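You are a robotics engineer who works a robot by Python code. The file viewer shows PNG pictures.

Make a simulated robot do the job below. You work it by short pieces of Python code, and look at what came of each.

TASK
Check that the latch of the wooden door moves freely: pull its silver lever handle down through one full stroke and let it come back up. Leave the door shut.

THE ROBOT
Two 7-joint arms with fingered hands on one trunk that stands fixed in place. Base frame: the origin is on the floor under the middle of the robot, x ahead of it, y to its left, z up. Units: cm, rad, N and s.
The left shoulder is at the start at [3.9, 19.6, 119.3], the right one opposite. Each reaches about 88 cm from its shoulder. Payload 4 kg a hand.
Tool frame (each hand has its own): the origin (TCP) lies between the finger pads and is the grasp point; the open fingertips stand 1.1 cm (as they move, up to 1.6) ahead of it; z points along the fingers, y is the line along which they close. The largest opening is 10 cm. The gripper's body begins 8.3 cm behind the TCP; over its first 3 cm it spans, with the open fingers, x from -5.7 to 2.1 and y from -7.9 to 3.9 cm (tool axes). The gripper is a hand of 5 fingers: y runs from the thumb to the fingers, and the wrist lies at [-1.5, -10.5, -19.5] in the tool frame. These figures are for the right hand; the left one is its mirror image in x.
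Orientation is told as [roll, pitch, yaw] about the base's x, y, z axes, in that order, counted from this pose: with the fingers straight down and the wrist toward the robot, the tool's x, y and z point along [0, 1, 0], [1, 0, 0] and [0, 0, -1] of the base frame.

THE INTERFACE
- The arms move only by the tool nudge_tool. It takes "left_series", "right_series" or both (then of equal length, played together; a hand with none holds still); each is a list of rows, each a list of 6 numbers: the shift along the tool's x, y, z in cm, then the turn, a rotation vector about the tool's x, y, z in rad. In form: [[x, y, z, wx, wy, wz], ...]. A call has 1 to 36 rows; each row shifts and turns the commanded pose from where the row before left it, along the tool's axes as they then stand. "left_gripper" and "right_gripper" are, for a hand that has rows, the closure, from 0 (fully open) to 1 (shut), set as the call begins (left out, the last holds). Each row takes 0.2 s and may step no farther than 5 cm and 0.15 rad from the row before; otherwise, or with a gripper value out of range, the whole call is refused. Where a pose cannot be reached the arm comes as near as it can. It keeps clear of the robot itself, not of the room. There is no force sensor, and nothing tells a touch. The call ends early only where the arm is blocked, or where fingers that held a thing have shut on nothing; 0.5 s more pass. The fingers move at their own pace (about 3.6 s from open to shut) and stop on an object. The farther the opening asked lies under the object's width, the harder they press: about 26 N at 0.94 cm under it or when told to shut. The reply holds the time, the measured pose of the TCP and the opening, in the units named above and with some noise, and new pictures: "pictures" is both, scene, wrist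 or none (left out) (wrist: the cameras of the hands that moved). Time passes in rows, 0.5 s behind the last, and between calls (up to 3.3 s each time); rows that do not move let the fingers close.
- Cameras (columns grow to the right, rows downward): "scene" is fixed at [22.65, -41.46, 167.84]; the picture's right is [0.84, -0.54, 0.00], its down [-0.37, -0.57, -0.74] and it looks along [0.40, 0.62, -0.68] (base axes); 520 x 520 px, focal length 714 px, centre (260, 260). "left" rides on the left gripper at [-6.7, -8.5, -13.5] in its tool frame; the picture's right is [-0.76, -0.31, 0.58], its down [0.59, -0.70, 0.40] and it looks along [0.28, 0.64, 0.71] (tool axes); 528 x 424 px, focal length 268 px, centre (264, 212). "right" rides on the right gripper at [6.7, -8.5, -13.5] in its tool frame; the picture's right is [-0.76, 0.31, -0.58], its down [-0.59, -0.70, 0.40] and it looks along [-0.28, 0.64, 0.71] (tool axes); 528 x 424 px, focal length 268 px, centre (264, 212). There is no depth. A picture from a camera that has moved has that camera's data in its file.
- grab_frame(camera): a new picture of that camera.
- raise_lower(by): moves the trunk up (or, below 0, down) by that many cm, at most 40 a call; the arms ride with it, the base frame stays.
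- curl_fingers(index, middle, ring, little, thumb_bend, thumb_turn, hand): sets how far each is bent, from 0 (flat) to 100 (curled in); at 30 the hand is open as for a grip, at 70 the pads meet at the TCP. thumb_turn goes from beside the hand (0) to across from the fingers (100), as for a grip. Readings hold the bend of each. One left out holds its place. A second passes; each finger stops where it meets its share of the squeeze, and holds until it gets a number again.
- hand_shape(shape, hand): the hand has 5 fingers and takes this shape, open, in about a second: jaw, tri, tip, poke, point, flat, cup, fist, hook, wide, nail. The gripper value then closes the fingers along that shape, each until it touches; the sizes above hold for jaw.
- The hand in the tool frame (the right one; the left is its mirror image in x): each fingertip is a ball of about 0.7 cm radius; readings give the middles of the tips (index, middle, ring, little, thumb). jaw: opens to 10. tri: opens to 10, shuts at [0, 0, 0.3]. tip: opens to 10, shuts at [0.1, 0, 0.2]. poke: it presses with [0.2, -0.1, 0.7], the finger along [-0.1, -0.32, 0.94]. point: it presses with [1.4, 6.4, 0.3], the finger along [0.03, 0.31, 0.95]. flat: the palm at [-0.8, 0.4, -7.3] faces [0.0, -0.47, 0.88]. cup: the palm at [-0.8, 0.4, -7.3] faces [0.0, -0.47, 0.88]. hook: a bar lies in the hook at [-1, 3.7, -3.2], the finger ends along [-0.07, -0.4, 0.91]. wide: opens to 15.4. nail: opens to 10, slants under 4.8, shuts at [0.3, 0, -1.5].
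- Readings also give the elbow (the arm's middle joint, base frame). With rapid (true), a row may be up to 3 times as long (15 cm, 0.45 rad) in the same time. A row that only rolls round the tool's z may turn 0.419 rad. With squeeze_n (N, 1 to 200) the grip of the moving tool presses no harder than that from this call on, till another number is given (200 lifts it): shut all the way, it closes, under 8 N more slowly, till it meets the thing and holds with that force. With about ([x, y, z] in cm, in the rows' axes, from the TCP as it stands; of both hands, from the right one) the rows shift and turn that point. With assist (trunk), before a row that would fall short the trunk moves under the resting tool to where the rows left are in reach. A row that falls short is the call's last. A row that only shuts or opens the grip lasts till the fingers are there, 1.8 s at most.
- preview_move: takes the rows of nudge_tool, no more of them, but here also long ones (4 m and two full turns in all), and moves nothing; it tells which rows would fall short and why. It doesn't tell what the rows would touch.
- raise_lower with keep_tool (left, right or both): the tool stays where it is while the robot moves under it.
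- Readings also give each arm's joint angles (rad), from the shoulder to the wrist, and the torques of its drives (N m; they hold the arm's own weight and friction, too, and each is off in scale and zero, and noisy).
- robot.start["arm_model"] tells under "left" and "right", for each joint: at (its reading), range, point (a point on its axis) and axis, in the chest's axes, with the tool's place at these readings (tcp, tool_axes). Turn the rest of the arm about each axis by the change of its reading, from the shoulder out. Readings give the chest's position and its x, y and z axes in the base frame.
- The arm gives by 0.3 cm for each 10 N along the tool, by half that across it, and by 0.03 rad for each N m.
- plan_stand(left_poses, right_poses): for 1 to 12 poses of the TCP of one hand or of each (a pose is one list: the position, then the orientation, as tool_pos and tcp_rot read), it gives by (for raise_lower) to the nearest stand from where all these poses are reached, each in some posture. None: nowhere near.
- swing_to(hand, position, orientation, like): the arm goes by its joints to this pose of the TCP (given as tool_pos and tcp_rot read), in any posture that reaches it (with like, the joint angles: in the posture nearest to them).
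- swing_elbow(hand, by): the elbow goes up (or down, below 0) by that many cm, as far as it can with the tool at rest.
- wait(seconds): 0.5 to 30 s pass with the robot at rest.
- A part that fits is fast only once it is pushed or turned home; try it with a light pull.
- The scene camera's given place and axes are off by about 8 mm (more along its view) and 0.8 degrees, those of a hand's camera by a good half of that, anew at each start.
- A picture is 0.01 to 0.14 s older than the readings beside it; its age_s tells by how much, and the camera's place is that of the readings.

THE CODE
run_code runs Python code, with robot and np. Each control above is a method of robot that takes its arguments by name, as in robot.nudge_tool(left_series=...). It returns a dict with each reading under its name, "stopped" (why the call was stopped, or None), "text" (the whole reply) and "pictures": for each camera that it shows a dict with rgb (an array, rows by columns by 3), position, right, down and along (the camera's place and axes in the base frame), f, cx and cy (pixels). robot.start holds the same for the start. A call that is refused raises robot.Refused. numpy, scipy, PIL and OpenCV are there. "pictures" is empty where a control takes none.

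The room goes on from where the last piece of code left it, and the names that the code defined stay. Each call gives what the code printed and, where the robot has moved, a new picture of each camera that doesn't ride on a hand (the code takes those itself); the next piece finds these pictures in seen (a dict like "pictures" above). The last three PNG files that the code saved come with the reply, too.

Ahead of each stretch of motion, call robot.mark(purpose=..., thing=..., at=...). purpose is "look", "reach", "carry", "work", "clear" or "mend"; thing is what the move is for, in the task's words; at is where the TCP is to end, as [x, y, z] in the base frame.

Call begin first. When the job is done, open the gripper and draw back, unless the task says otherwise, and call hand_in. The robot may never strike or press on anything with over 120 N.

Request:
begin()

```text
The code runs in /workdir/runs/start0.
time_s: 0.0
left_tool_pos: [47.77, 20.78, 123.92]
left_tcp_rot: [0.001, -0.001, -0.002]
left_width: 10.0
left_shape: jaw
left_bend: [30.0, 30.0, 30.0, 30.0, 30.0, 98.0]
left_fingertips: [[-0.6, 5.43, -0.07], [1.15, 5.69, 0.42], [2.79, 5.82, -0.01], [4.33, 5.33, -2.07], [-0.02, -5.77, 0.27]]
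left_joint angles: [1.62, 0.824, -0.738, 1.986, 1.271, -2.011, 0.909]
left_joint torques: [15.22, 0.16, 5.84, -2.32, -0.52, 0.7, 0.14]
left_elbow: [28.7, 43.48, 121.39]
right_tool_pos: [48.2, -29.3, 121.26]
right_tcp_rot: [0.001, 0.0, 0.0]
right_width: 9.99
right_shape: jaw
right_bend: [30.0, 30.0, 30.0, 30.0, 30.0, 98.0]
right_fingertips: [[0.62, 5.53, -0.02], [-1.1, 5.68, 0.37], [-2.87, 5.68, -0.01], [-4.34, 5.36, -2.08], [-0.04, -5.8, 0.27]]
right_joint angles: [1.349, 0.932, -0.45, 1.974, 1.189, -2.011, 0.658]
right_joint torques: [12.59, 3.21, 4.86, -0.25, -0.41, 0.69, 0.04]
right_elbow: [25.29, -46.22, 116.03]
trunk travel left (down, up): [-39.1, 35.5]
chest position: [1.93, 0.07, 119.54]
chest axes: [[0.998, -0.0004, -0.0626], [0.0004, 1.0, 0.0], [0.0626, 0.0, 0.998]]
at 0 s; pictures: scene
```

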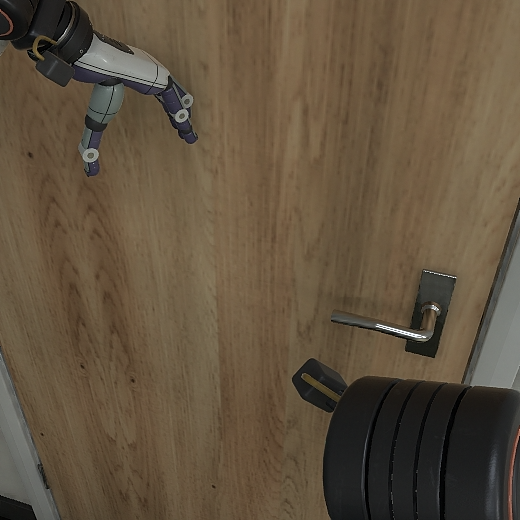

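```python
from PIL import Image
import json
print({k:v for k,v in robot.start.items() if k not in('pictures','text')})
P={}
for c in ['scene','left','right']:
    r=robot.grab_frame(camera=c)
    p=r['pictures'][c]; P[c]=p
    print(c,{k:v for k,v in p.items() if k!='rgb'})
    im=Image.fromarray(p['rgb']); im.resize((im.width*2,im.height*2),Image.LANCZOS).save(f'{c}0.png')
```

```text
{'stopped': None, 'time_s': 0.0, 'left_tool_pos': [47.77, 20.78, 123.92], 'left_tcp_rot': [0.001, -0.001, -0.002], 'left_width': 10.0, 'left_shape': 'jaw', 'left_bend': [30.0, 30.0, 30.0, 30.0, 30.0, 98.0], 'left_fingertips': [[-0.6, 5.43, -0.07], [1.15, 5.69, 0.42], [2.79, 5.82, -0.01], [4.33, 5.33, -2.07], [-0.02, -5.77, 0.27]], 'left_joint angles': [1.62, 0.824, -0.738, 1.986, 1.271, -2.011, 0.909], 'left_joint torques': [15.22, 0.16, 5.84, -2.32, -0.52, 0.7, 0.14], 'left_elbow': [28.7, 43.48, 121.39], 'right_tool_pos': [48.2, -29.3, 121.26], 'right_tcp_rot': [0.001, 0.0, 0.0], 'right_width': 9.99, 'right_shape': 'jaw', 'right_bend': [30.0, 30.0, 30.0, 30.0, 30.0, 98.0], 'right_fingertips': [[0.62, 5.53, -0.02], [-1.1, 5.68, 0.37], [-2.87, 5.68, -0.01], [-4.34, 5.36, -2.08], [-0.04, -5.8, 0.27]], 'right_joint angles': [1.349, 0.932, -0.45, 1.974, 1.189, -2.011, 0.658], 'right_joint torques': [12.59, 3.21, 4.86, -0.25, -0.41, 0.69, 0.04], 'right_elbow': [25.29, -46.22, 116.03], 'trunk travel left (down, up)': [-39.1, 35.5], 'chest position': [1.93, 0.07, 119.54], 'chest axes': [[0.998, -0.0004, -0.0626], [0.0004, 1.0, 0.0], [0.0626, 0.0, 0.998]], 'arm_model': {'left': {'at': [1.61897, 0.82397, -0.73862, 1.98584, 1.2706, -2.0101, 0.90879], 'range': [[-1.15192, 2.96706], [-0.40143, 2.56563], [-2.56563, 2.56563], [0.03491, 2.51327], [-2.86234, 2.86234], [-2.00713, 2.00713], [-3.00197, 3.00197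]], 'point': [[1.95, 12.52, 0.03], [1.95, 19.62, 0.03], [8.94, 27.18, 0.37], [26.63, 43.41, 3.48], [30.55, 37.65, 11.45], [33.68, 22.26, 26.19], [37.26, 22.26, 22.02]], 'axis': [[0.0, -1.0, 0.0], [-0.0485, 0.0, 0.9988], [-0.6786, -0.7338, -0.033], [0.5746, -0.5024, -0.6461], [-0.1451, 0.7144, -0.6845], [-0.5995, -0.6139, -0.5135], [-0.6507, 0.0002, 0.7594]], 'slides': [False, False, False, False, False, False, False], 'tcp': [45.4, 20.76, 7.39], 'tool_axes': [[0.001, 1.0, 0.0006], [0.998, -0.001, 0.0626], [0.0626, 0.0005, -0.998]]}, 'right': {'at': [1.34931, 0.93166, -0.45082, 1.97414, 1.18787, -2.0101, 0.65869], 'range': [[-1.15192, 2.96706], [-0.40143, 2.56563], [-2.56563, 2.56563], [0.03491, 2.51327], [-2.86234, 2.86234], [-2.00713, 2.00713], [-3.00197, 3.00197]], 'point': [[1.95, -12.52, 0.03], [1.95, -19.62, 0.03], [7.94, -27.88, -1.32], [23.56, -46.37, -2.02], [28.54, -42.69, 6.56], [34.29, -30.75, 23.55], [37.87, -30.75, 19.37]], 'axis': [[0.0, -1.0, 0.0], [-0.2193, 0.0, -0.9757], [0.582, -0.8026, -0.1308], [-0.6093, -0.537, 0.5835], [0.2669, 0.554, 0.7886], [0.465, -0.7907, 0.3982], [0.6505, 0.0001, -0.7595]], 'slides': [False, False, False, False, False, False, False], 'tcp': [46.01, -29.25, 4.75], 'tool_axes': [[-0.0001, 1.0, 0.0], [0.998, 0.0001, 0.0624], [0.0624, 0.0, -0.998]]}}}
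scene {'position': array([ 22.65, -41.46, 167.84]), 'right': array([ 0.8388, -0.5445,  0.    ]), 'down': array([-0.3686, -0.5678, -0.736 ]), 'along': array([ 0.4007,  0.6173, -0.677 ]), 'f': 714.3, 'cx': 260.0, 'cy': 260.0, 'age_s': 0.101}
left {'position': array([ 39.45,  14.09, 137.23]), 'right': array([-0.3079, -0.7568, -0.5765]), 'down': array([-0.7029,  0.5893, -0.3983]), 'along': array([ 0.6412,  0.2826, -0.7135]), 'f': 267.7, 'cx': 264.0, 'cy': 212.0, 'age_s': 0.035}
right {'position': array([ 39.5 , -22.58, 134.66]), 'right': array([ 0.3073, -0.7573,  0.5764]), 'down': array([-0.7046, -0.5881, -0.3969]), 'along': array([ 0.6396, -0.2842, -0.7144]), 'f': 267.7, 'cx': 264.0, 'cy': 212.0, 'age_s': 0.02}
at 0 s; pictures: scene0.png, left0.png, right0.png
```

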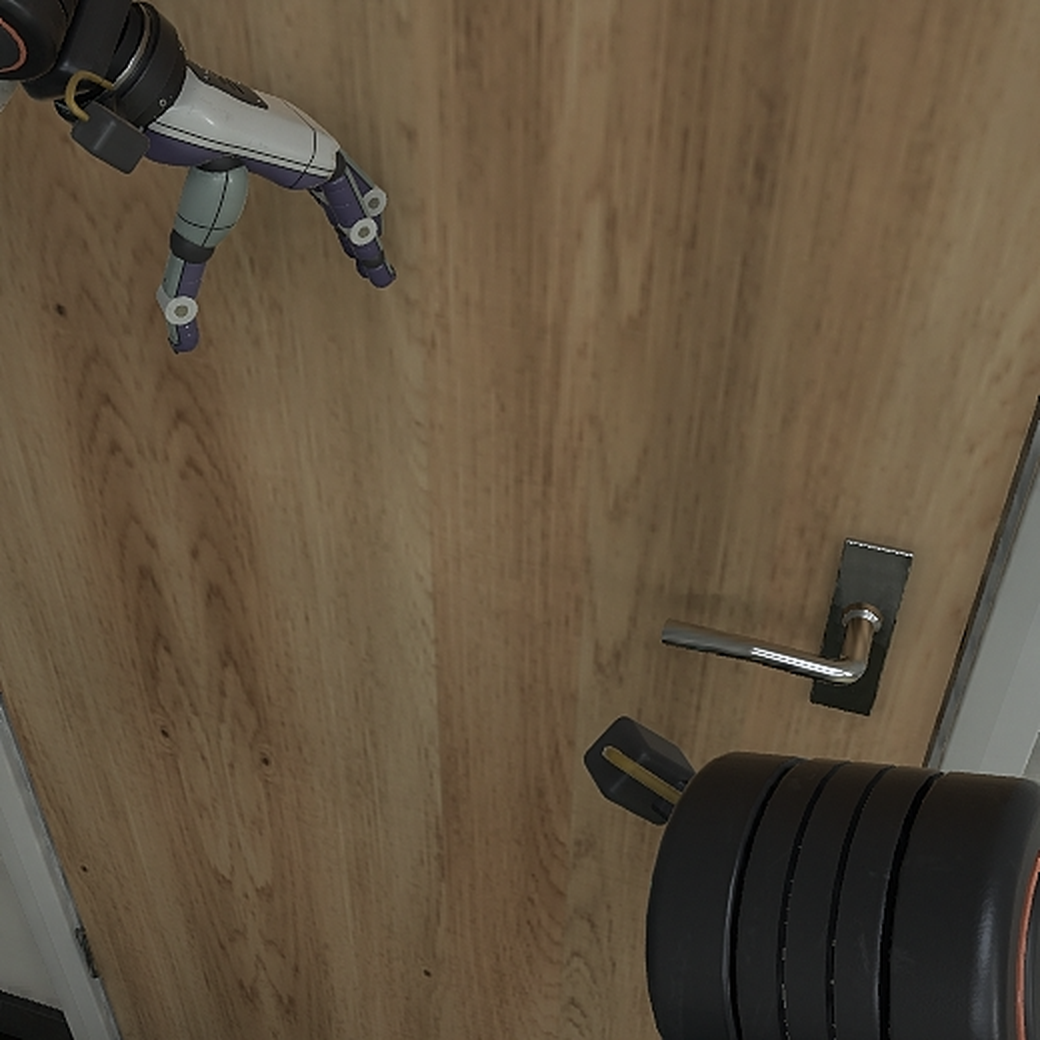

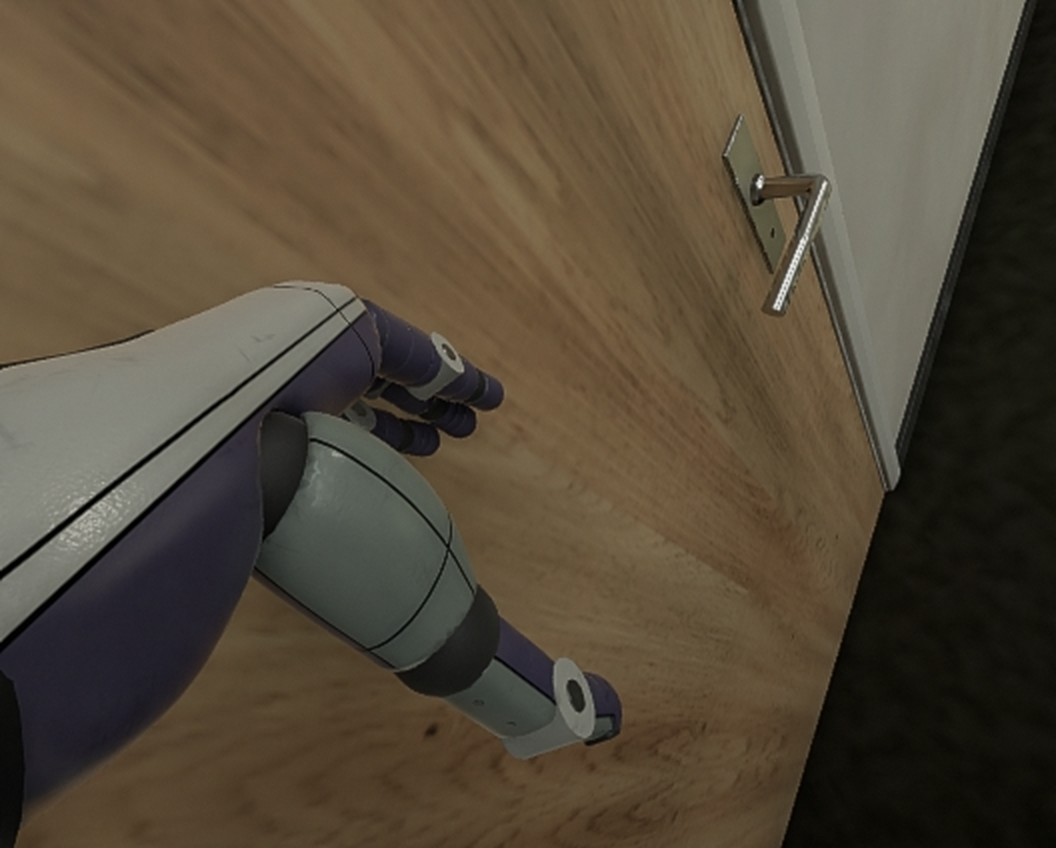

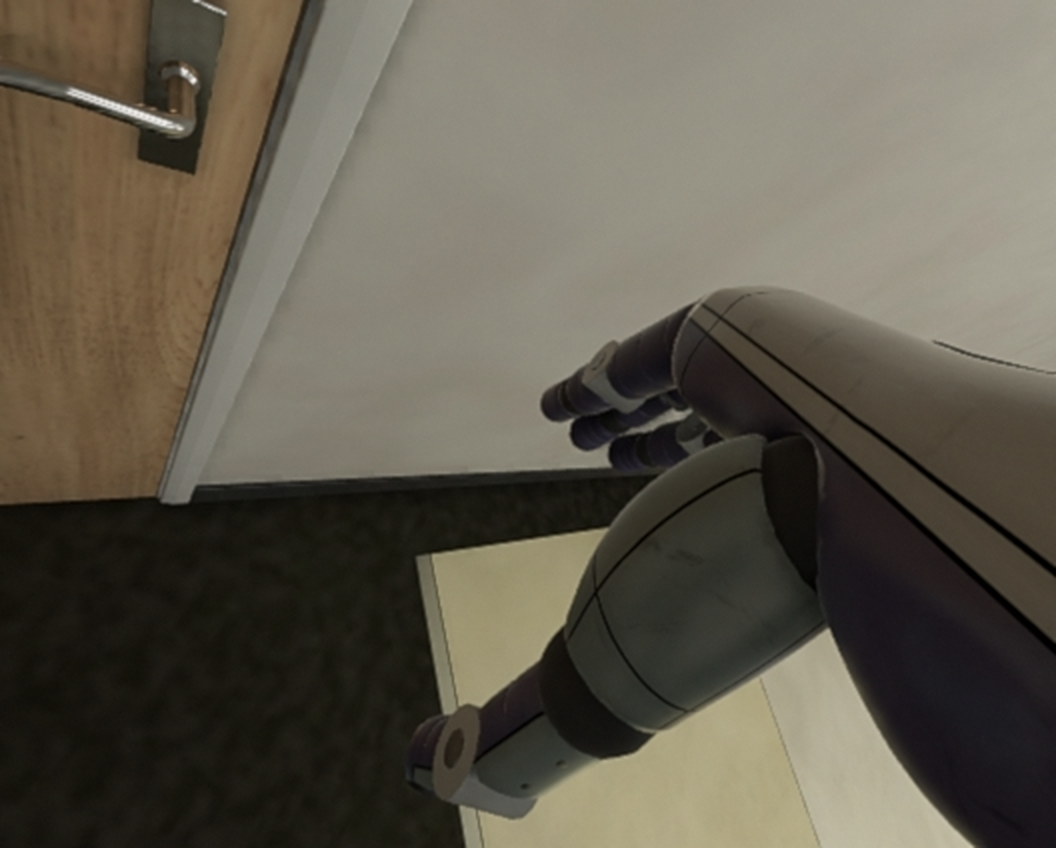

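```python
def crop(p,box,s,name):
    im=Image.fromarray(p['rgb']).crop(box); im=im.resize((im.width*s,im.height*s),Image.BICUBIC); im.save(name)
crop(P['scene'],(320,255,480,375),7,'a.png')
crop(P['left'],(340,45,440,170),8,'b.png')
crop(P['right'],(0,0,140,100),8,'c.png')
```

```text
at 0 s; pictures: a.png, b.png, c.png
```

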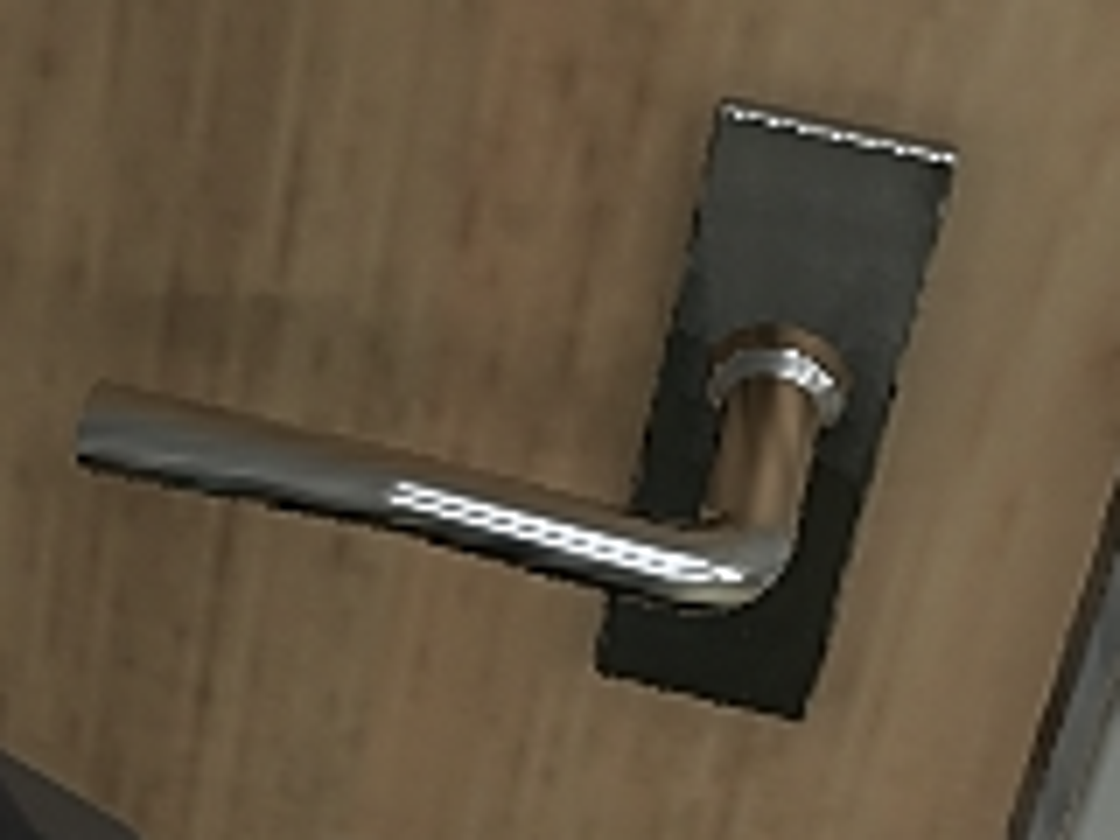

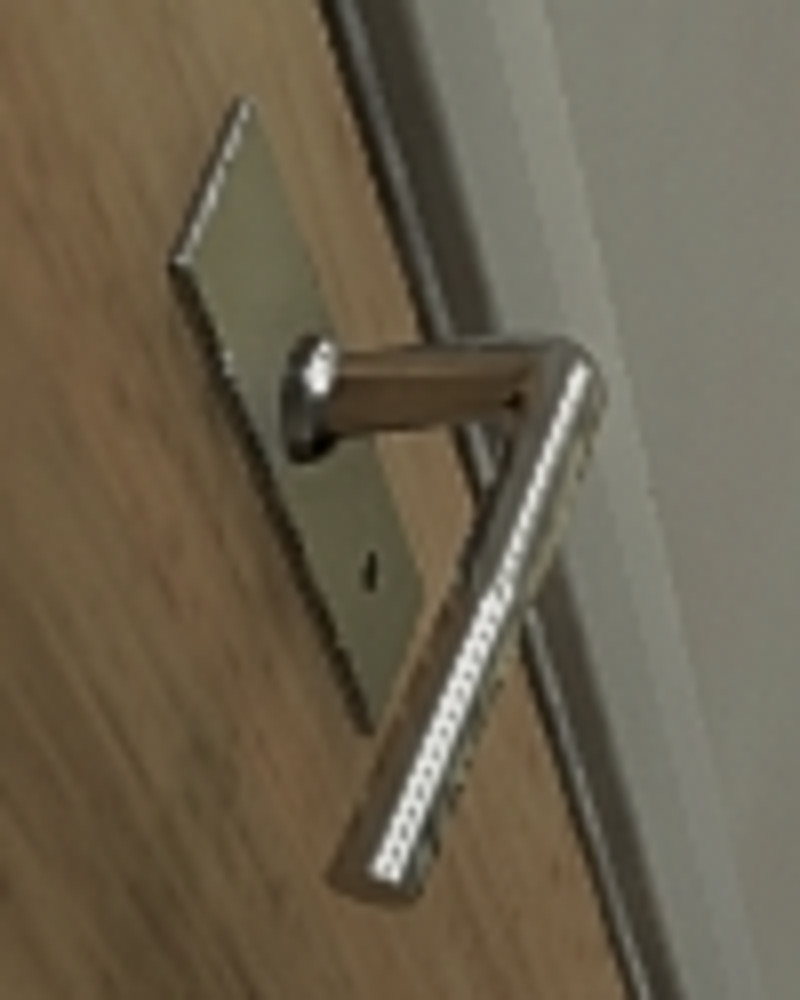

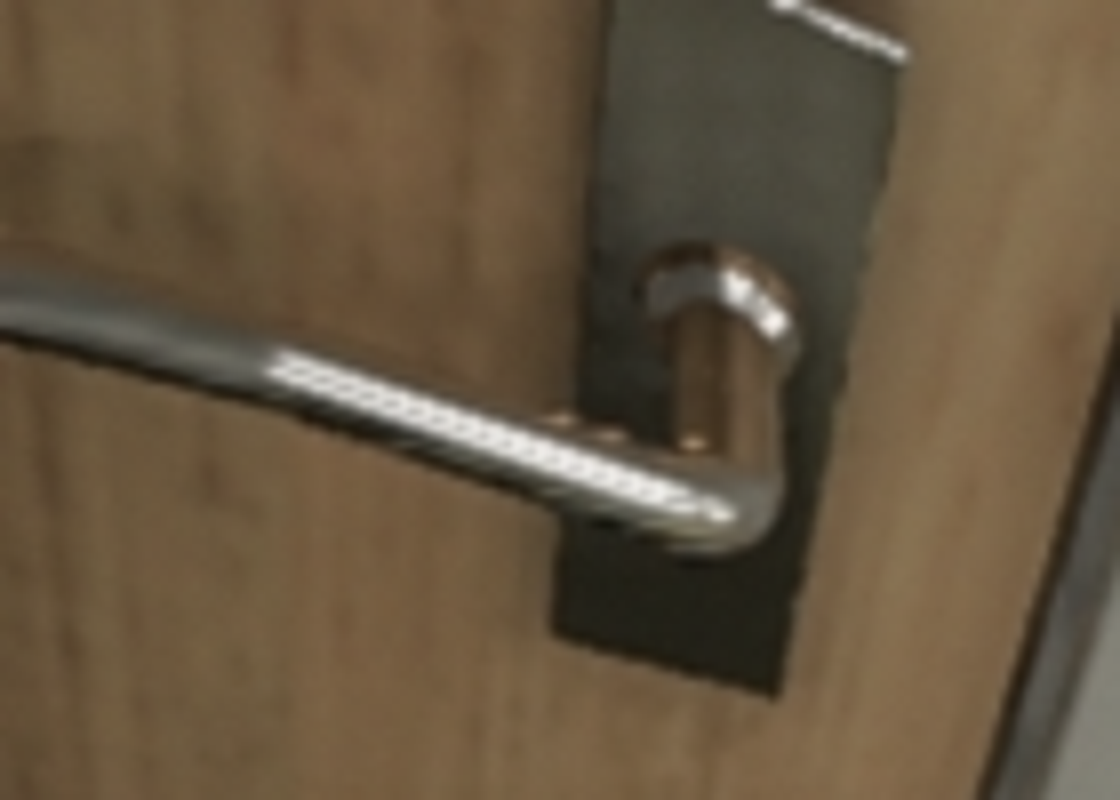

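```python
def ray(p,u,v):
    d=p['along']+p['right']*(u-p['cx'])/p['f']+p['down']*(v-p['cy'])/p['f']
    return np.array(p['position'],float),d/np.linalg.norm(d)
def tri(obs):
    A=np.zeros((3,3));b=np.zeros(3);R=[]
    for p,u,v in obs:
        o,d=ray(p,u,v);M=np.eye(3)-np.outer(d,d);A+=M;b+=M@o;R.append((o,M))
    x=np.linalg.solve(A,b)
    return x,[round(float(np.linalg.norm(M@(x-o))),2) for o,M in R]
def proj(p,X):
    d=np.array(X)-p['position'];z=d@p['along']
    return np.array([p['cx']+p['f']*(d@p['right'])/z,p['cy']+p['f']*(d@p['down'])/z])
S=lambda x,y:(P['scene'],320+x/7,255+y/7)
L=lambda x,y:(P['left'],340+x/8,45+y/8)
Rr=lambda x,y:(P['right'],x/8,y/8)
F={'TL':[S(722,108),L(178,265)],'TR':[S(957,160),L(250,98),Rr(908,57)],
'BL':[S(595,668),L(373,735),Rr(551,632)],'BR':[S(803,720),L(428,595),Rr(780,700)],
'collar':[S(778,385),L(315,400),Rr(720,322)],'bend':[S(745,562),L(562,382),Rr(727,505)],'tip':[S(88,420),L(372,885)]}
X={}
for k,o in F.items():
    X[k],e=tri(o);print(k,X[k].round(2),e)
    if len(o)==3: print('    ',tri(o[:2])[0].round(2),tri(o[1:])[0].round(2))
def floor(p,u,v,z=0):
    o,d=ray(p,u,v);return o+d*(z-o[2])/d[2]
for c,u,v in [('left',885/2,495/2),('left',781/2,846/2),('right',0,505/2),('right',160/2,497/2),('right',195/2,502/2),('right',620/2,478/2),('left',900/2,468/2),('left',1036/2,2)]:
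    print(c,floor(P[c],u,v).round(1))
```

```text
TL [ 75.48   1.97 106.79] [0.57, 0.57]
TR [ 77.46  -0.98 107.14] [0.77, 0.57, 0.63]
     [ 78.06  -1.26 106.73] [ 77.01  -0.67 107.73]
BL [74.72  2.23 92.13] [0.84, 0.83, 0.77]
     [75.47  1.99 91.45] [74.26  2.49 93.06]
BR [77.34 -0.98 91.95] [0.77, 0.82, 0.73]
     [77.99 -1.26 91.45] [76.86 -0.7  92.83]
collar [ 75.84   0.41 101.1 ] [0.79, 0.71, 0.72]
     [ 76.53   0.14 100.61] [ 75.36   0.71 101.82]
bend [ 72.24  -2.51 101.  ] [0.71, 0.5, 0.73]
     [ 72.87  -2.83 100.49] [ 71.7   -2.18 101.73]
tip [ 65.34   6.39 100.52] [0.61, 0.61]
left [80.3 -3.1  0. ]
left [33.3 55.2  0. ]
right [62.6 14.9  0. ]
right [77.9 -4.5  0. ]
right [ 80.7 -10.5   0. ]
right [ 167.2 -119.9    0. ]
left [83.7 -9.2  0. ]
left [ 169.8 -115.9    0. ]
at 0 s; pictures: none, as the robot has not moved
```

```python
from scipy.spatial.transform import Rotation as Rot
from PIL import ImageDraw
R0=np.array([[0,1,0],[1,0,0],[0,0,-1.]]).T
def Rof(rpy): return Rot.from_euler('xyz',rpy).as_matrix()@R0
def rpyof(R): return Rot.from_matrix(R@R0.T).as_euler('xyz')
st=robot.start
def tips(r,h): return np.array(r[h+'_tool_pos'])+np.array(r[h+'_fingertips'])@Rof(r[h+'_tcp_rot']).T
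def cropm(p,box,s,name,pts=(),rad=0.7,gain=1.0):
    a=np.clip(255*(p['rgb']/255.)**(1/gain),0,255).astype(np.uint8)
    im=Image.fromarray(a).crop(box); im=im.resize((im.width*s,im.height*s),Image.BICUBIC)
    d=ImageDraw.Draw(im)
    for X_ in pts:
        u,v=(proj(p,X_)-box[:2])*s; rr=rad*p['f']/((np.array(X_)-p['position'])@p['along'])*s
        d.ellipse([u-rr,v-rr,u+rr,v+rr],outline=(255,0,0)); d.ellipse([u-2,v-2,u+2,v+2],fill=(255,0,0))
    im.save(name)
cropm(P['scene'],(70,80,220,190),7,'a.png',tips(st,'left'),gain=1.5)
cropm(P['left'],(180,160,330,390),5,'b.png',tips(st,'left'),gain=1.5)
cropm(P['right'],(190,160,350,420),4,'c.png',tips(st,'right'),gain=1.5)
```

```text
at 0 s; pictures: a.png, b.png, c.png
```

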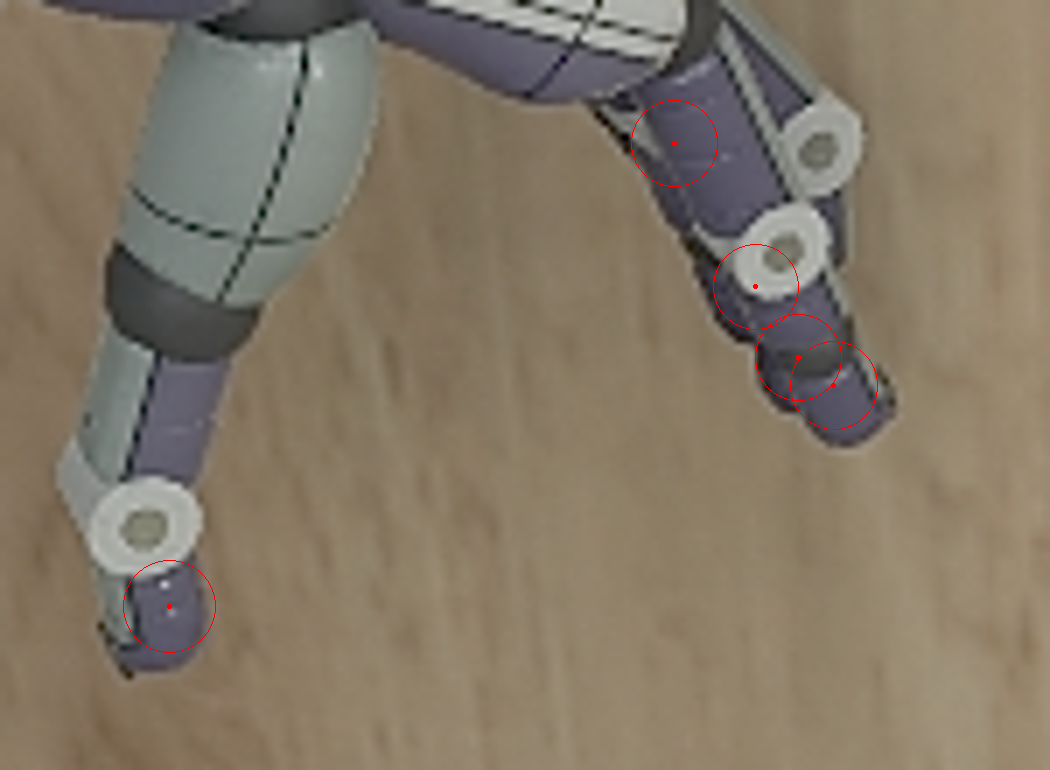

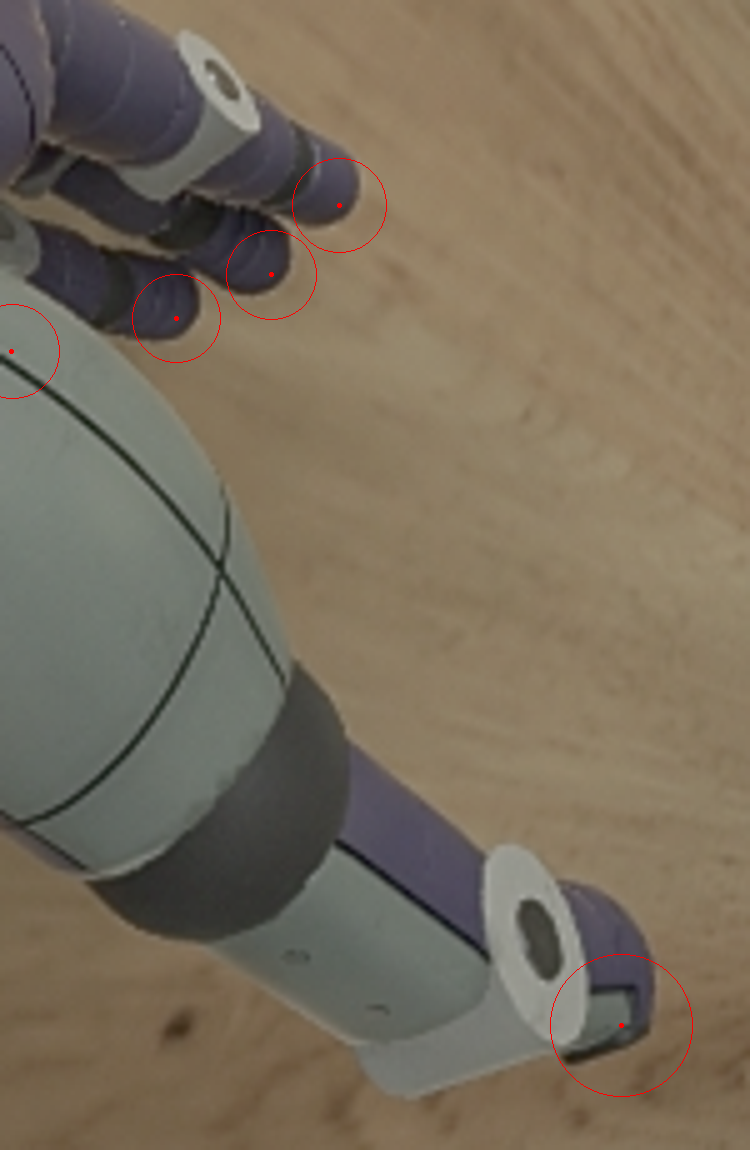

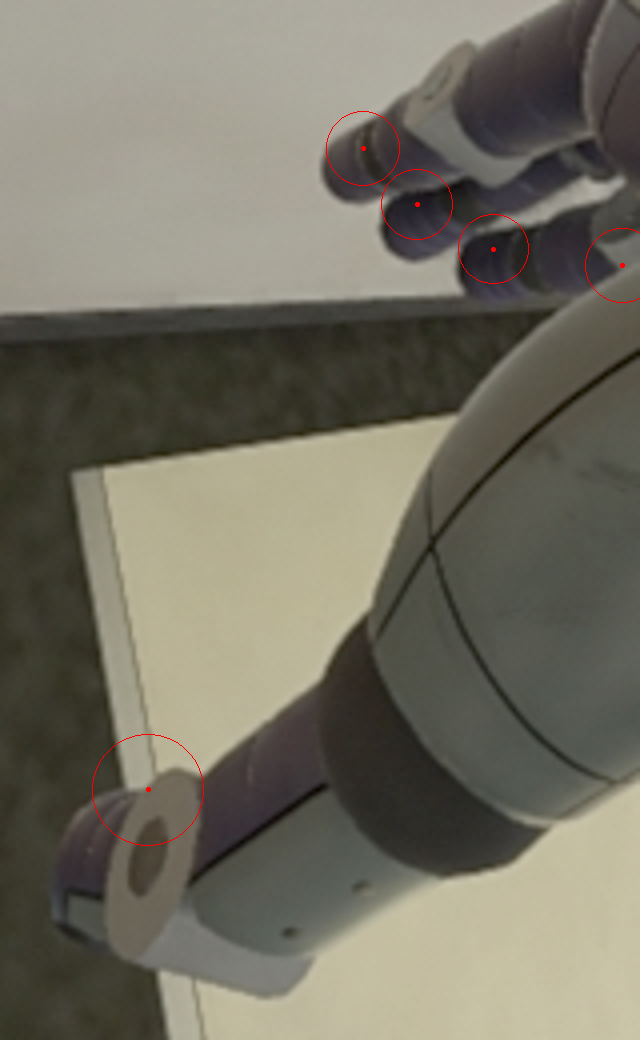

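```python
from scipy.optimize import least_squares
ci={'scene':0,'left':1,'right':2}
for c in P: P[c]['name']=c
def corr(p,x):
    e=x[6*ci[p['name']]:6*ci[p['name']]+6]
    M=np.array([p['right'],p['down'],p['along']]).T
    M2=M@Rot.from_rotvec(e[3:]).as_matrix()
    q=dict(p);q['position']=p['position']+M@e[:3];q['right'],q['down'],q['along']=M2.T
    return q
up=np.array([0,0,1.])
def model(x):
    B=x[18:21];yaw=x[21];n=np.array([np.cos(yaw),np.sin(yaw),0]);l=np.array([-np.sin(yaw),np.cos(yaw),0])
    Ln,so,w,t,b,cs=x[22:28]
    C=B+so*n
    return dict(bend=B,tip=B+Ln*l,collar=C-cs*n,TL=C+w*l+t*up,TR=C-w*l+t*up,BL=C+w*l-b*up,BR=C-w*l-b*up,n=n,l=l,C=C)
s2=lambda x,y:(P['scene'],70+x/7,80+y/7)
l2=lambda x,y:(P['left'],180+x/5,160+y/5)
r2=lambda x,y:(P['right'],190+x/4,160+y/4)
tl,tr=tips(st,'left'),tips(st,'right')
known=[(s2(157,625),tl[4],1.5),(s2(847,402),tl[0],1.5),(l2(313,180),tl[0],1.5),(l2(246,249),tl[1],1.5),(l2(156,296),tl[2],1.5),(l2(585,965),tl[4],4),
(r2(357,166),tr[0],1.5),(r2(416,226),tr[1],1.5),(r2(492,265),tr[2],1.5),(r2(108,855),tr[4],4)]
hf=[(s2(145,528),l2(540,938),r2(147,856)),(s2(782,253),l2(222,80),r2(437,82)),(s2(279,240),l2(219,566),r2(431,545))]
def W(r,h,v): return np.array(r[h+'_tool_pos'])+Rof(r[h+'_tcp_rot'])@np.array(v)
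extra=[]
def res(x):
    m=model(x);r=[]
    r+=list(x[0:3]/[.5,.5,.9])+list(x[3:6]/.009)
    for i in (6,12): r+=list(x[i:i+3]/.35)+list(x[i+3:i+6]/.006)
    for k,o in F.items():
        for p,u,v in o: r+=list((proj(corr(p,x),m[k])-[u,v])/(0.6 if k[0] in 'TB' else 1.0))
    for (p,u,v),X_,s in known: r+=list((proj(corr(p,x),X_)-[u,v])/s)
    for i,o in enumerate(hf):
        v_=x[28+3*i:31+3*i]
        for (p,u,v),X_ in zip(o,[W(st,'left',v_),W(st,'left',v_),W(st,'right',v_*[-1,1,1])]): r+=list((proj(corr(p,x),X_)-[u,v])/1.0)
    r.append((x[27]-0.5)/0.3)
    for c,u,v in [('left',885/2,495/2),('left',781/2,846/2),('right',0,505/2),('right',160/2,497/2)]:
        r.append(((floor(corr(P[c],x),u,v,0.8)-m['C'])@m['n']-0.4)/0.7)
    for f in extra: r+=list(f(x,m))
    return np.array(r)
x0=np.r_[np.zeros(18),72.2,-2.5,101,0.675,11.3,5,2,6,9,.5,-1,-6,-2,-1.5,4,-4,-1,-4,-8]
sol=least_squares(res,x0);xs=sol.x
sd=np.sqrt(np.diag(np.linalg.inv(sol.jac.T@sol.jac)))
np.set_printoptions(precision=3,suppress=True,linewidth=150)
print(xs[:18].reshape(3,6));print(xs[18:28]);print(sd[18:28]);print(xs[28:]);print(sol.fun.round(1),sol.cost*2)
m=model(xs);print(m)
```

```text
[[-0.427 -0.006  1.308  0.007  0.003 -0.009]
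 [ 0.321  0.409 -0.592  0.002  0.004 -0.001]
 [ 0.088 -0.267  0.86   0.005  0.004  0.   ]]
[ 71.683  -2.777 101.85    0.68   11.599   4.965   2.03    5.977   8.859   0.329]
[0.277 0.133 0.254 0.008 0.127 0.114 0.028 0.113 0.13  0.123]
[-0.867 -6.046 -1.952 -1.642  4.05  -3.735 -1.653 -3.882 -6.29 ]
[-0.9 -0.   1.5  0.7  0.4 -1.   0.9  1.2 -1.7  0.3  0.7 -0.1  0.3 -0.8  2.5  0.9  0.7  0.1 -0.4 -0.1  0.8  0.3 -0.1 -0.1  0.  -0.2 -0.8 -0.5  0.2
 -0.1  0.2  0.4  0.3  1.   0.9 -0.1 -0.5 -0.   0.5 -0.5 -0.2  0.2  0.2  0.2  0.  -0.1 -1.   1.1 -0.8 -1.1  0.1  0.5  0.1 -0.9  0.  -0.2  1.  -0.6
 -0.2 -0.1  0.3  0.4  0.5  0.3  0.2 -0.2 -0.5 -0.5 -0.   0.1 -0.5 -0.3  0.1  0.9  1.1  0.3  0.7 -0.2  0.1  0.2  0.1  0.1  0.1 -0.3 -0.1 -0.5 -0.3
  0.6 -1.2  1.1 -0.3  0.3  0.1 -0.7 -0.6 -0.2  0.1 -0.9 -1.2] 40.78483643298312
{'bend': array([ 71.683,  -2.777, 101.85 ]), 'tip': array([ 64.389,   6.242, 101.85 ]), 'collar': array([ 75.288,   0.138, 101.85 ]), 'TL': array([ 74.267,   1.924, 107.828]), 'TR': array([ 76.82 ,  -1.233, 107.828]), 'BL': array([74.267,  1.924, 92.991]), 'BR': array([76.82 , -1.233, 92.991]), 'n': array([0.778, 0.629, 0.   ]), 'l': array([-0.629,  0.778,  0.   ]), 'C': array([ 75.544,   0.346, 101.85 ])}
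at 0 s; pictures: none, as the robot has not moved
```

```python
def grasp_pose(m,rad=8.6,th=0.15,deep=0.4):
    n,l=m['n'],m['l']
    z=n*np.cos(th)-up*np.sin(th);x=l;y=np.cross(z,x)
    R=np.array([x,y,z]).T
    return m['bend']+rad*l+deep*z,R
def rows_from(p,R,poses):
    rows=[]
    for p2,R2 in poses:
        rows.append([float(v) for v in np.r_[R.T@(p2-p),Rot.from_matrix(R.T@R2).as_rotvec()]]);p,R=p2,R2
    return rows
def turned(m,p,R,a):
    Q=Rot.from_rotvec(-m['n']*a).as_matrix()
    return m['bend']+Q@(p-m['bend']),Q@R
pc,Rc=np.array(st['right_tool_pos']),Rof(st['right_tcp_rot'])
for th in (0.0,0.15,0.3):
    pg,Rg=grasp_pose(m,th=th)
    poses=[(pg-7*Rg[:,2],Rg),(pg,Rg)]+[turned(m,pg,Rg,a) for a in (0.3,0.6,0.8,1.05)]
    print(th,pg,rpyof(Rg),poses[-1][0])
    r=robot.preview_move(right_series=rows_from(pc,Rc,poses));print(r['text'])
cropm(P['scene'],(0,400,120,520),7,'a.png',gain=1.5)
```

```text
solution.py:74: UserWarning: Gimbal lock detected. Setting third angle to zero since it is not possible to uniquely determine all angles.
0.0 [ 66.586   4.162 101.85 ] [ 0.68  -1.571  0.   ] [69.303  0.802 94.39 ]
every row is in reach
right fingertips at the last pose, as now bent (base frame): [[66.0, 4.8, 96.6], [66.8, 4.5, 98.2], [67.0, 3.6, 99.6], [66.0, 1.4, 100.8], [72.6, -2.9, 91.5]]
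0.15 [ 66.583   4.159 101.79 ] [-0.    -1.421  0.68 ] [69.332  0.759 94.361]
every row is in reach
right fingertips at the last pose, as now bent (base frame): [[66.7, 5.2, 96.5], [67.5, 4.9, 98.1], [67.7, 4.0, 99.6], [66.6, 2.1, 100.8], [72.0, -3.5, 91.5]]
0.3 [ 66.572   4.15  101.732] [ 0.    -1.271  0.68 ] [69.354  0.711 94.332]
every row is in reach
right fingertips at the last pose, as now bent (base frame): [[67.5, 5.5, 96.4], [68.3, 5.2, 97.9], [68.5, 4.4, 99.5], [67.2, 2.6, 100.9], [71.2, -4.0, 91.5]]
at 0 s; pictures: scene, a.png
```

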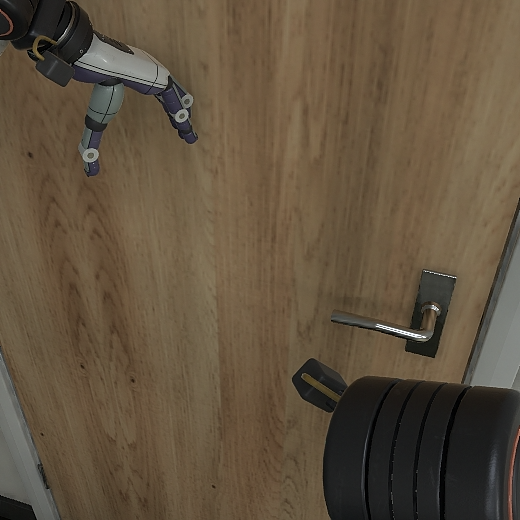

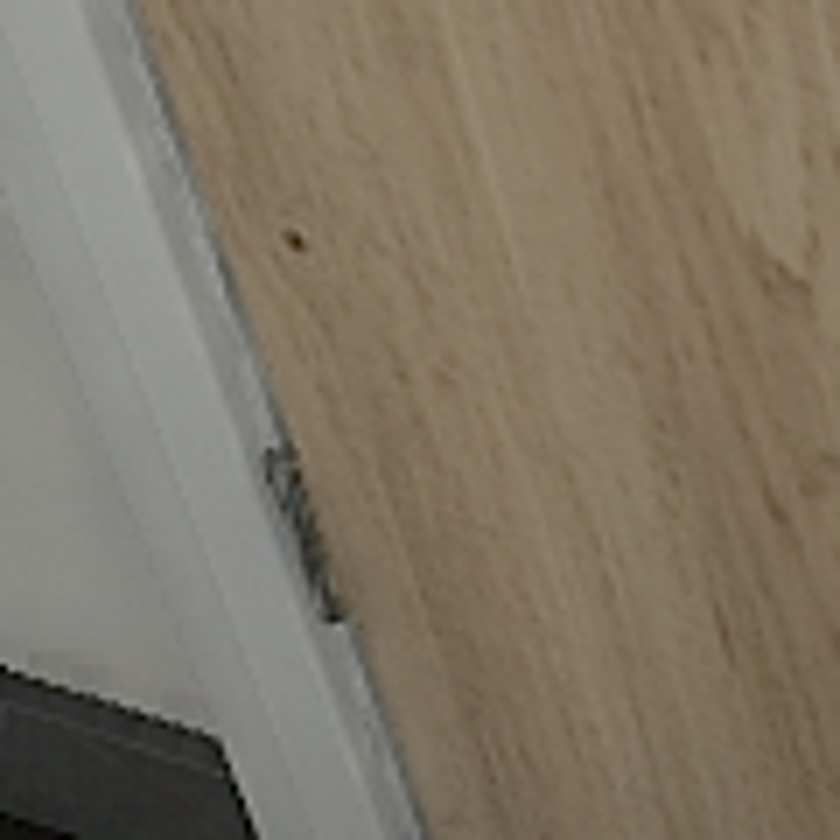

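```python
pg,Rg=grasp_pose(m,th=0.15)
pp=pg-6*Rg[:,2]
def ease(N):
    t=np.arange(1,N+1)/N; return 0.5-0.5*np.cos(np.pi*t)
rv=Rot.from_matrix(Rc.T@Rg).as_rotvec()
ctrl=pp-8*Rg[:,2]
poses=[((1-s)**2*pc+2*s*(1-s)*(0.5*(ctrl+0.5*(pc+pp)))+s*s*pp,Rc@Rot.from_rotvec(rv*s).as_matrix()) for s in ease(18)]
rows=rows_from(pc,Rc,poses)
print(np.linalg.norm(np.array(rows)[:,:3],axis=1).max(),np.linalg.norm(np.array(rows)[:,3:],axis=1).max())
pv=robot.preview_move(right_series=rows);print(pv['text'])
if 'every row is in reach' in pv['text']:
    robot.mark(purpose='reach',thing='silver lever handle',at=[float(v) for v in pg])
    r1=robot.nudge_tool(right_series=rows,right_gripper=0.45,pictures='both');print(r1['text'])
    pc,Rc=poses[-1]
    print(pc,rpyof(Rc))
    def grab():
        Q={}
        for c in ci:
            Q[c]=robot.grab_frame(camera=c)['pictures'][c];Q[c]['name']=c
        return Q
    P1=grab()
    pts=[m[k] for k in ('bend','tip','collar','TL','TR','BL','BR')]
    cropm(corr(P1['right'],xs),(0,0,528,424),2,'a.png',pts+list(tips(r1,'right')),gain=1.3)
    cropm(corr(P1['left'],xs),(300,30,528,300),4,'b.png',pts+list(tips(r1,'right')),gain=1.3)
    cropm(corr(P1['scene'],xs),(280,240,520,480),4,'c.png',pts+list(tips(r1,'right')),gain=1.3)
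```

```text
3.4336511986844753 0.13448144467272916
every row is in reach
right fingertips at the last pose, as now bent (base frame): [[62.2, 1.4, 108.1], [63.6, 0.4, 108.3], [64.3, -1.2, 108.3], [63.6, -3.7, 108.2], [61.5, 0.1, 96.9]]
time_s: 4.1
left_tool_pos: [47.63, 20.75, 123.93]
left_tcp_rot: [0.001, -0.001, 0.0]
left_width: 10.0
left_shape: jaw
left_bend: [30.0, 30.0, 30.0, 30.0, 30.0, 98.0]
left_fingertips: [[-0.6, 5.43, -0.07], [1.15, 5.69, 0.42], [2.79, 5.82, -0.01], [4.33, 5.33, -2.07], [-0.02, -5.77, 0.27]]
left_joint angles: [1.618, 0.824, -0.738, 1.986, 1.271, -2.011, 0.909]
left_joint torques: [15.38, -0.12, 5.97, -2.42, -0.55, 0.74, 0.12]
left_elbow: [28.85, 43.28, 121.31]
right_tool_pos: [61.88, 0.39, 102.68]
right_tcp_rot: [0.006, -1.418, 0.676]
right_width: 5.48
right_shape: jaw
right_bend: [48.0, 48.0, 48.0, 48.0, 48.0, 100.0]
right_fingertips: [[0.64, 3.44, 0.43], [-1.13, 3.52, 0.43], [-2.68, 3.51, 0.09], [-4.35, 3.8, -1.3], [0.04, -3.46, 0.36]]
right_joint angles: [0.435, 0.276, -0.473, 1.644, -0.223, 0.276, 0.714]
right_joint torques: [12.57, 1.49, 2.76, 6.8, 0.25, 0.71, 0.1]
right_elbow: [18.26, -27.65, 89.19]
right joints allow a turn about the tool's z of: [0.698, -4.189]
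trunk travel left (down, up): [-39.1, 35.5]
chest position: [1.88, 0.08, 119.58]
chest axes: [[0.9981, 0.0003, -0.0623], [-0.0003, 1.0, -0.0001], [0.0623, 0.0001, 0.9981]]
[ 61.97    0.428 102.687] [ 0.    -1.421  0.68 ]
at 4 s; pictures: scene, a.png, b.png, c.png
```

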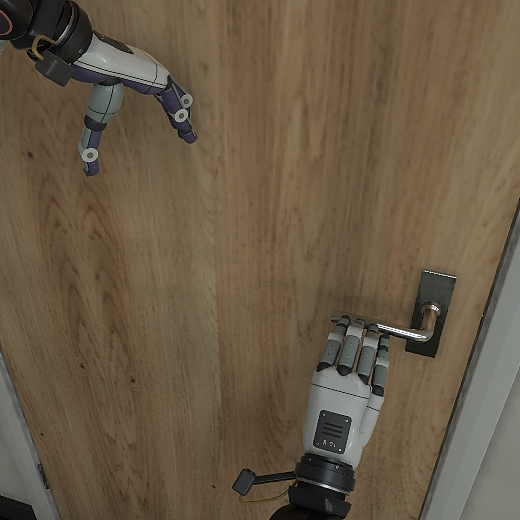

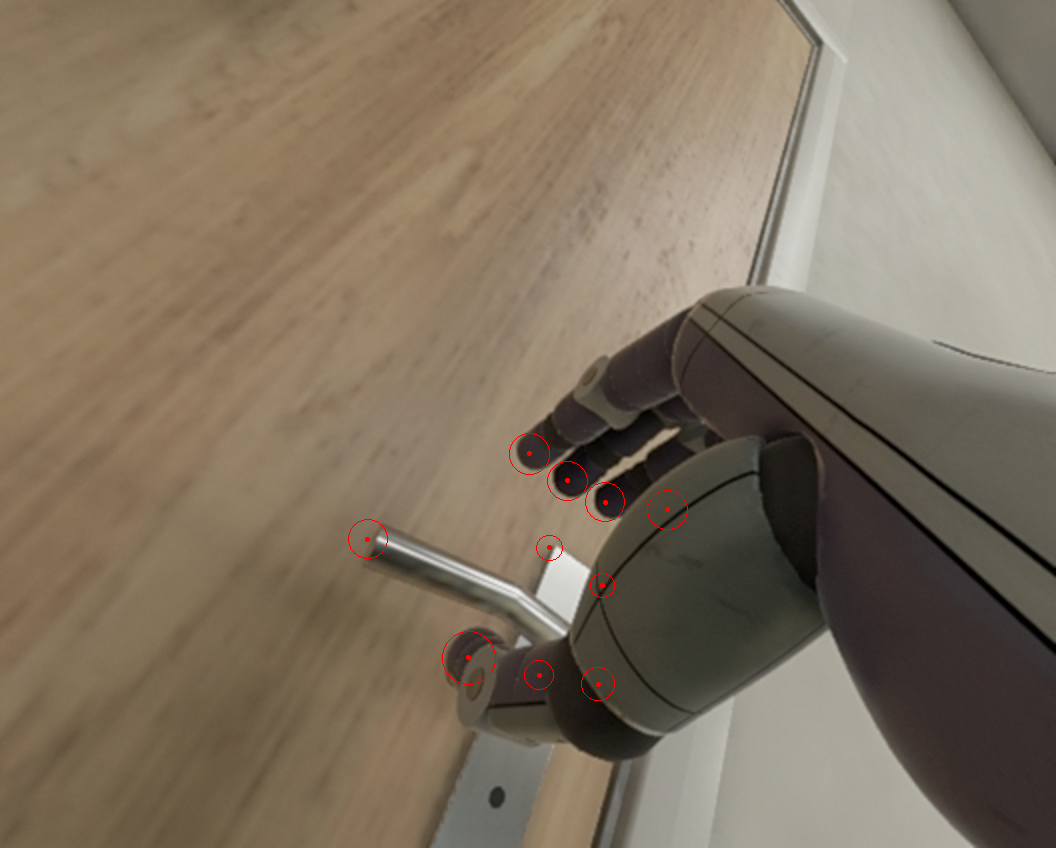

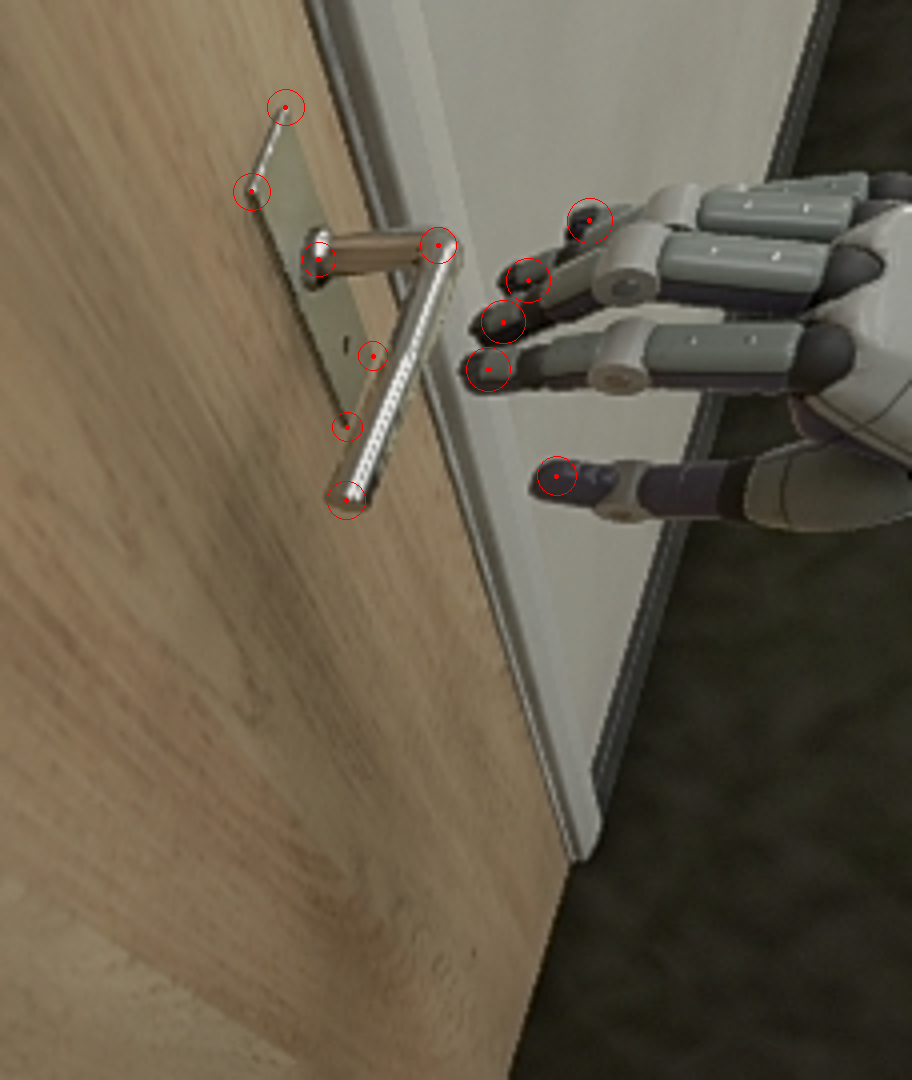

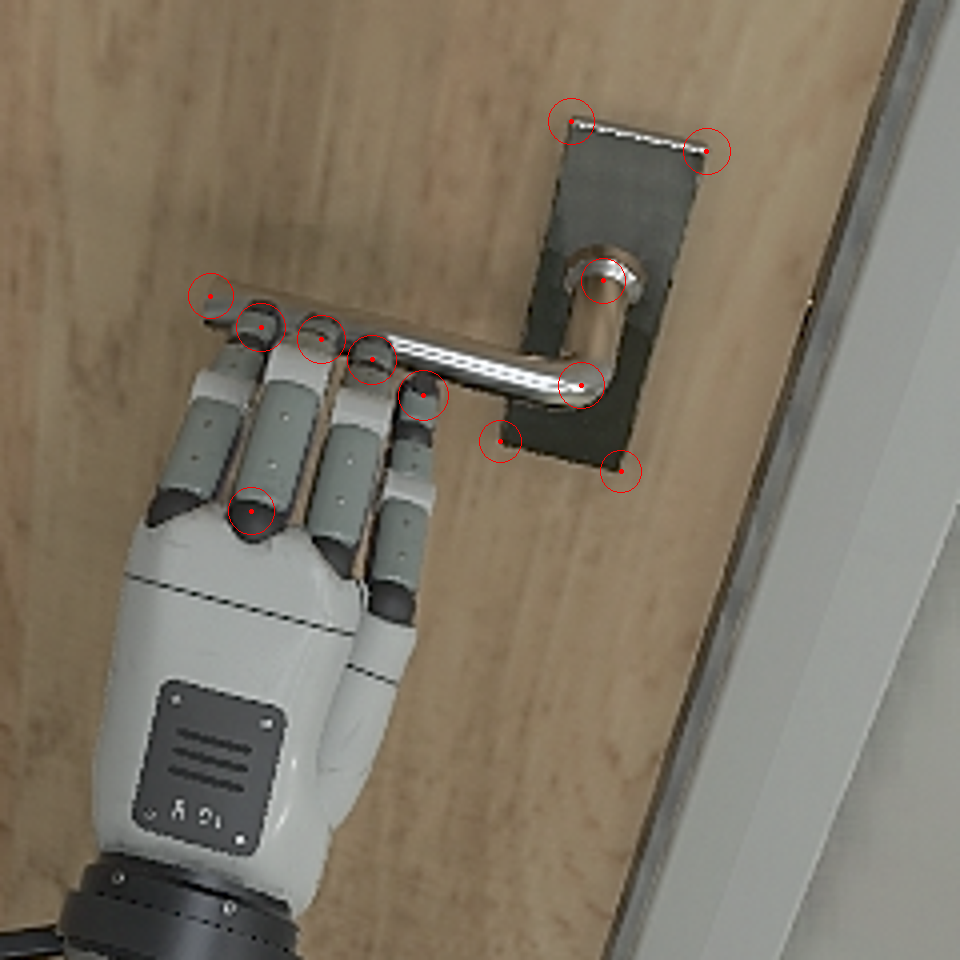

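```python
cropm(P1['right'],(170,250,310,350),8,'a.png',gain=1.3)
cropm(P1['right'],(200,350,330,424),8,'b.png',gain=1.3)
def tric(obs): return tri([(corr(p,xs),u,v) for p,u,v in obs])
K,e=tric([S(395,485),L(497,600),Rr(275,365),(P1['right'],515/2,599/2)])
loc=lambda X_:np.array([(X_-m['bend'])@m['l'],(X_-m['bend'])@m['n'],(X_-m['bend'])[2]])
print(K,e,loc(K))
T,e=tric(F['tip']+[(P1['right'],376/2,541/2)]);print(T,e,loc(T))
```

```text
[ 67.322   1.293 102.674] [0.1, 0.11, 0.09, 0.26] [ 5.907 -0.832  0.824]
[ 64.376   6.113 101.854] [0.09, 0.15, 0.19] [11.507 -0.091  0.003]
at 4 s; pictures: a.png, b.png
```

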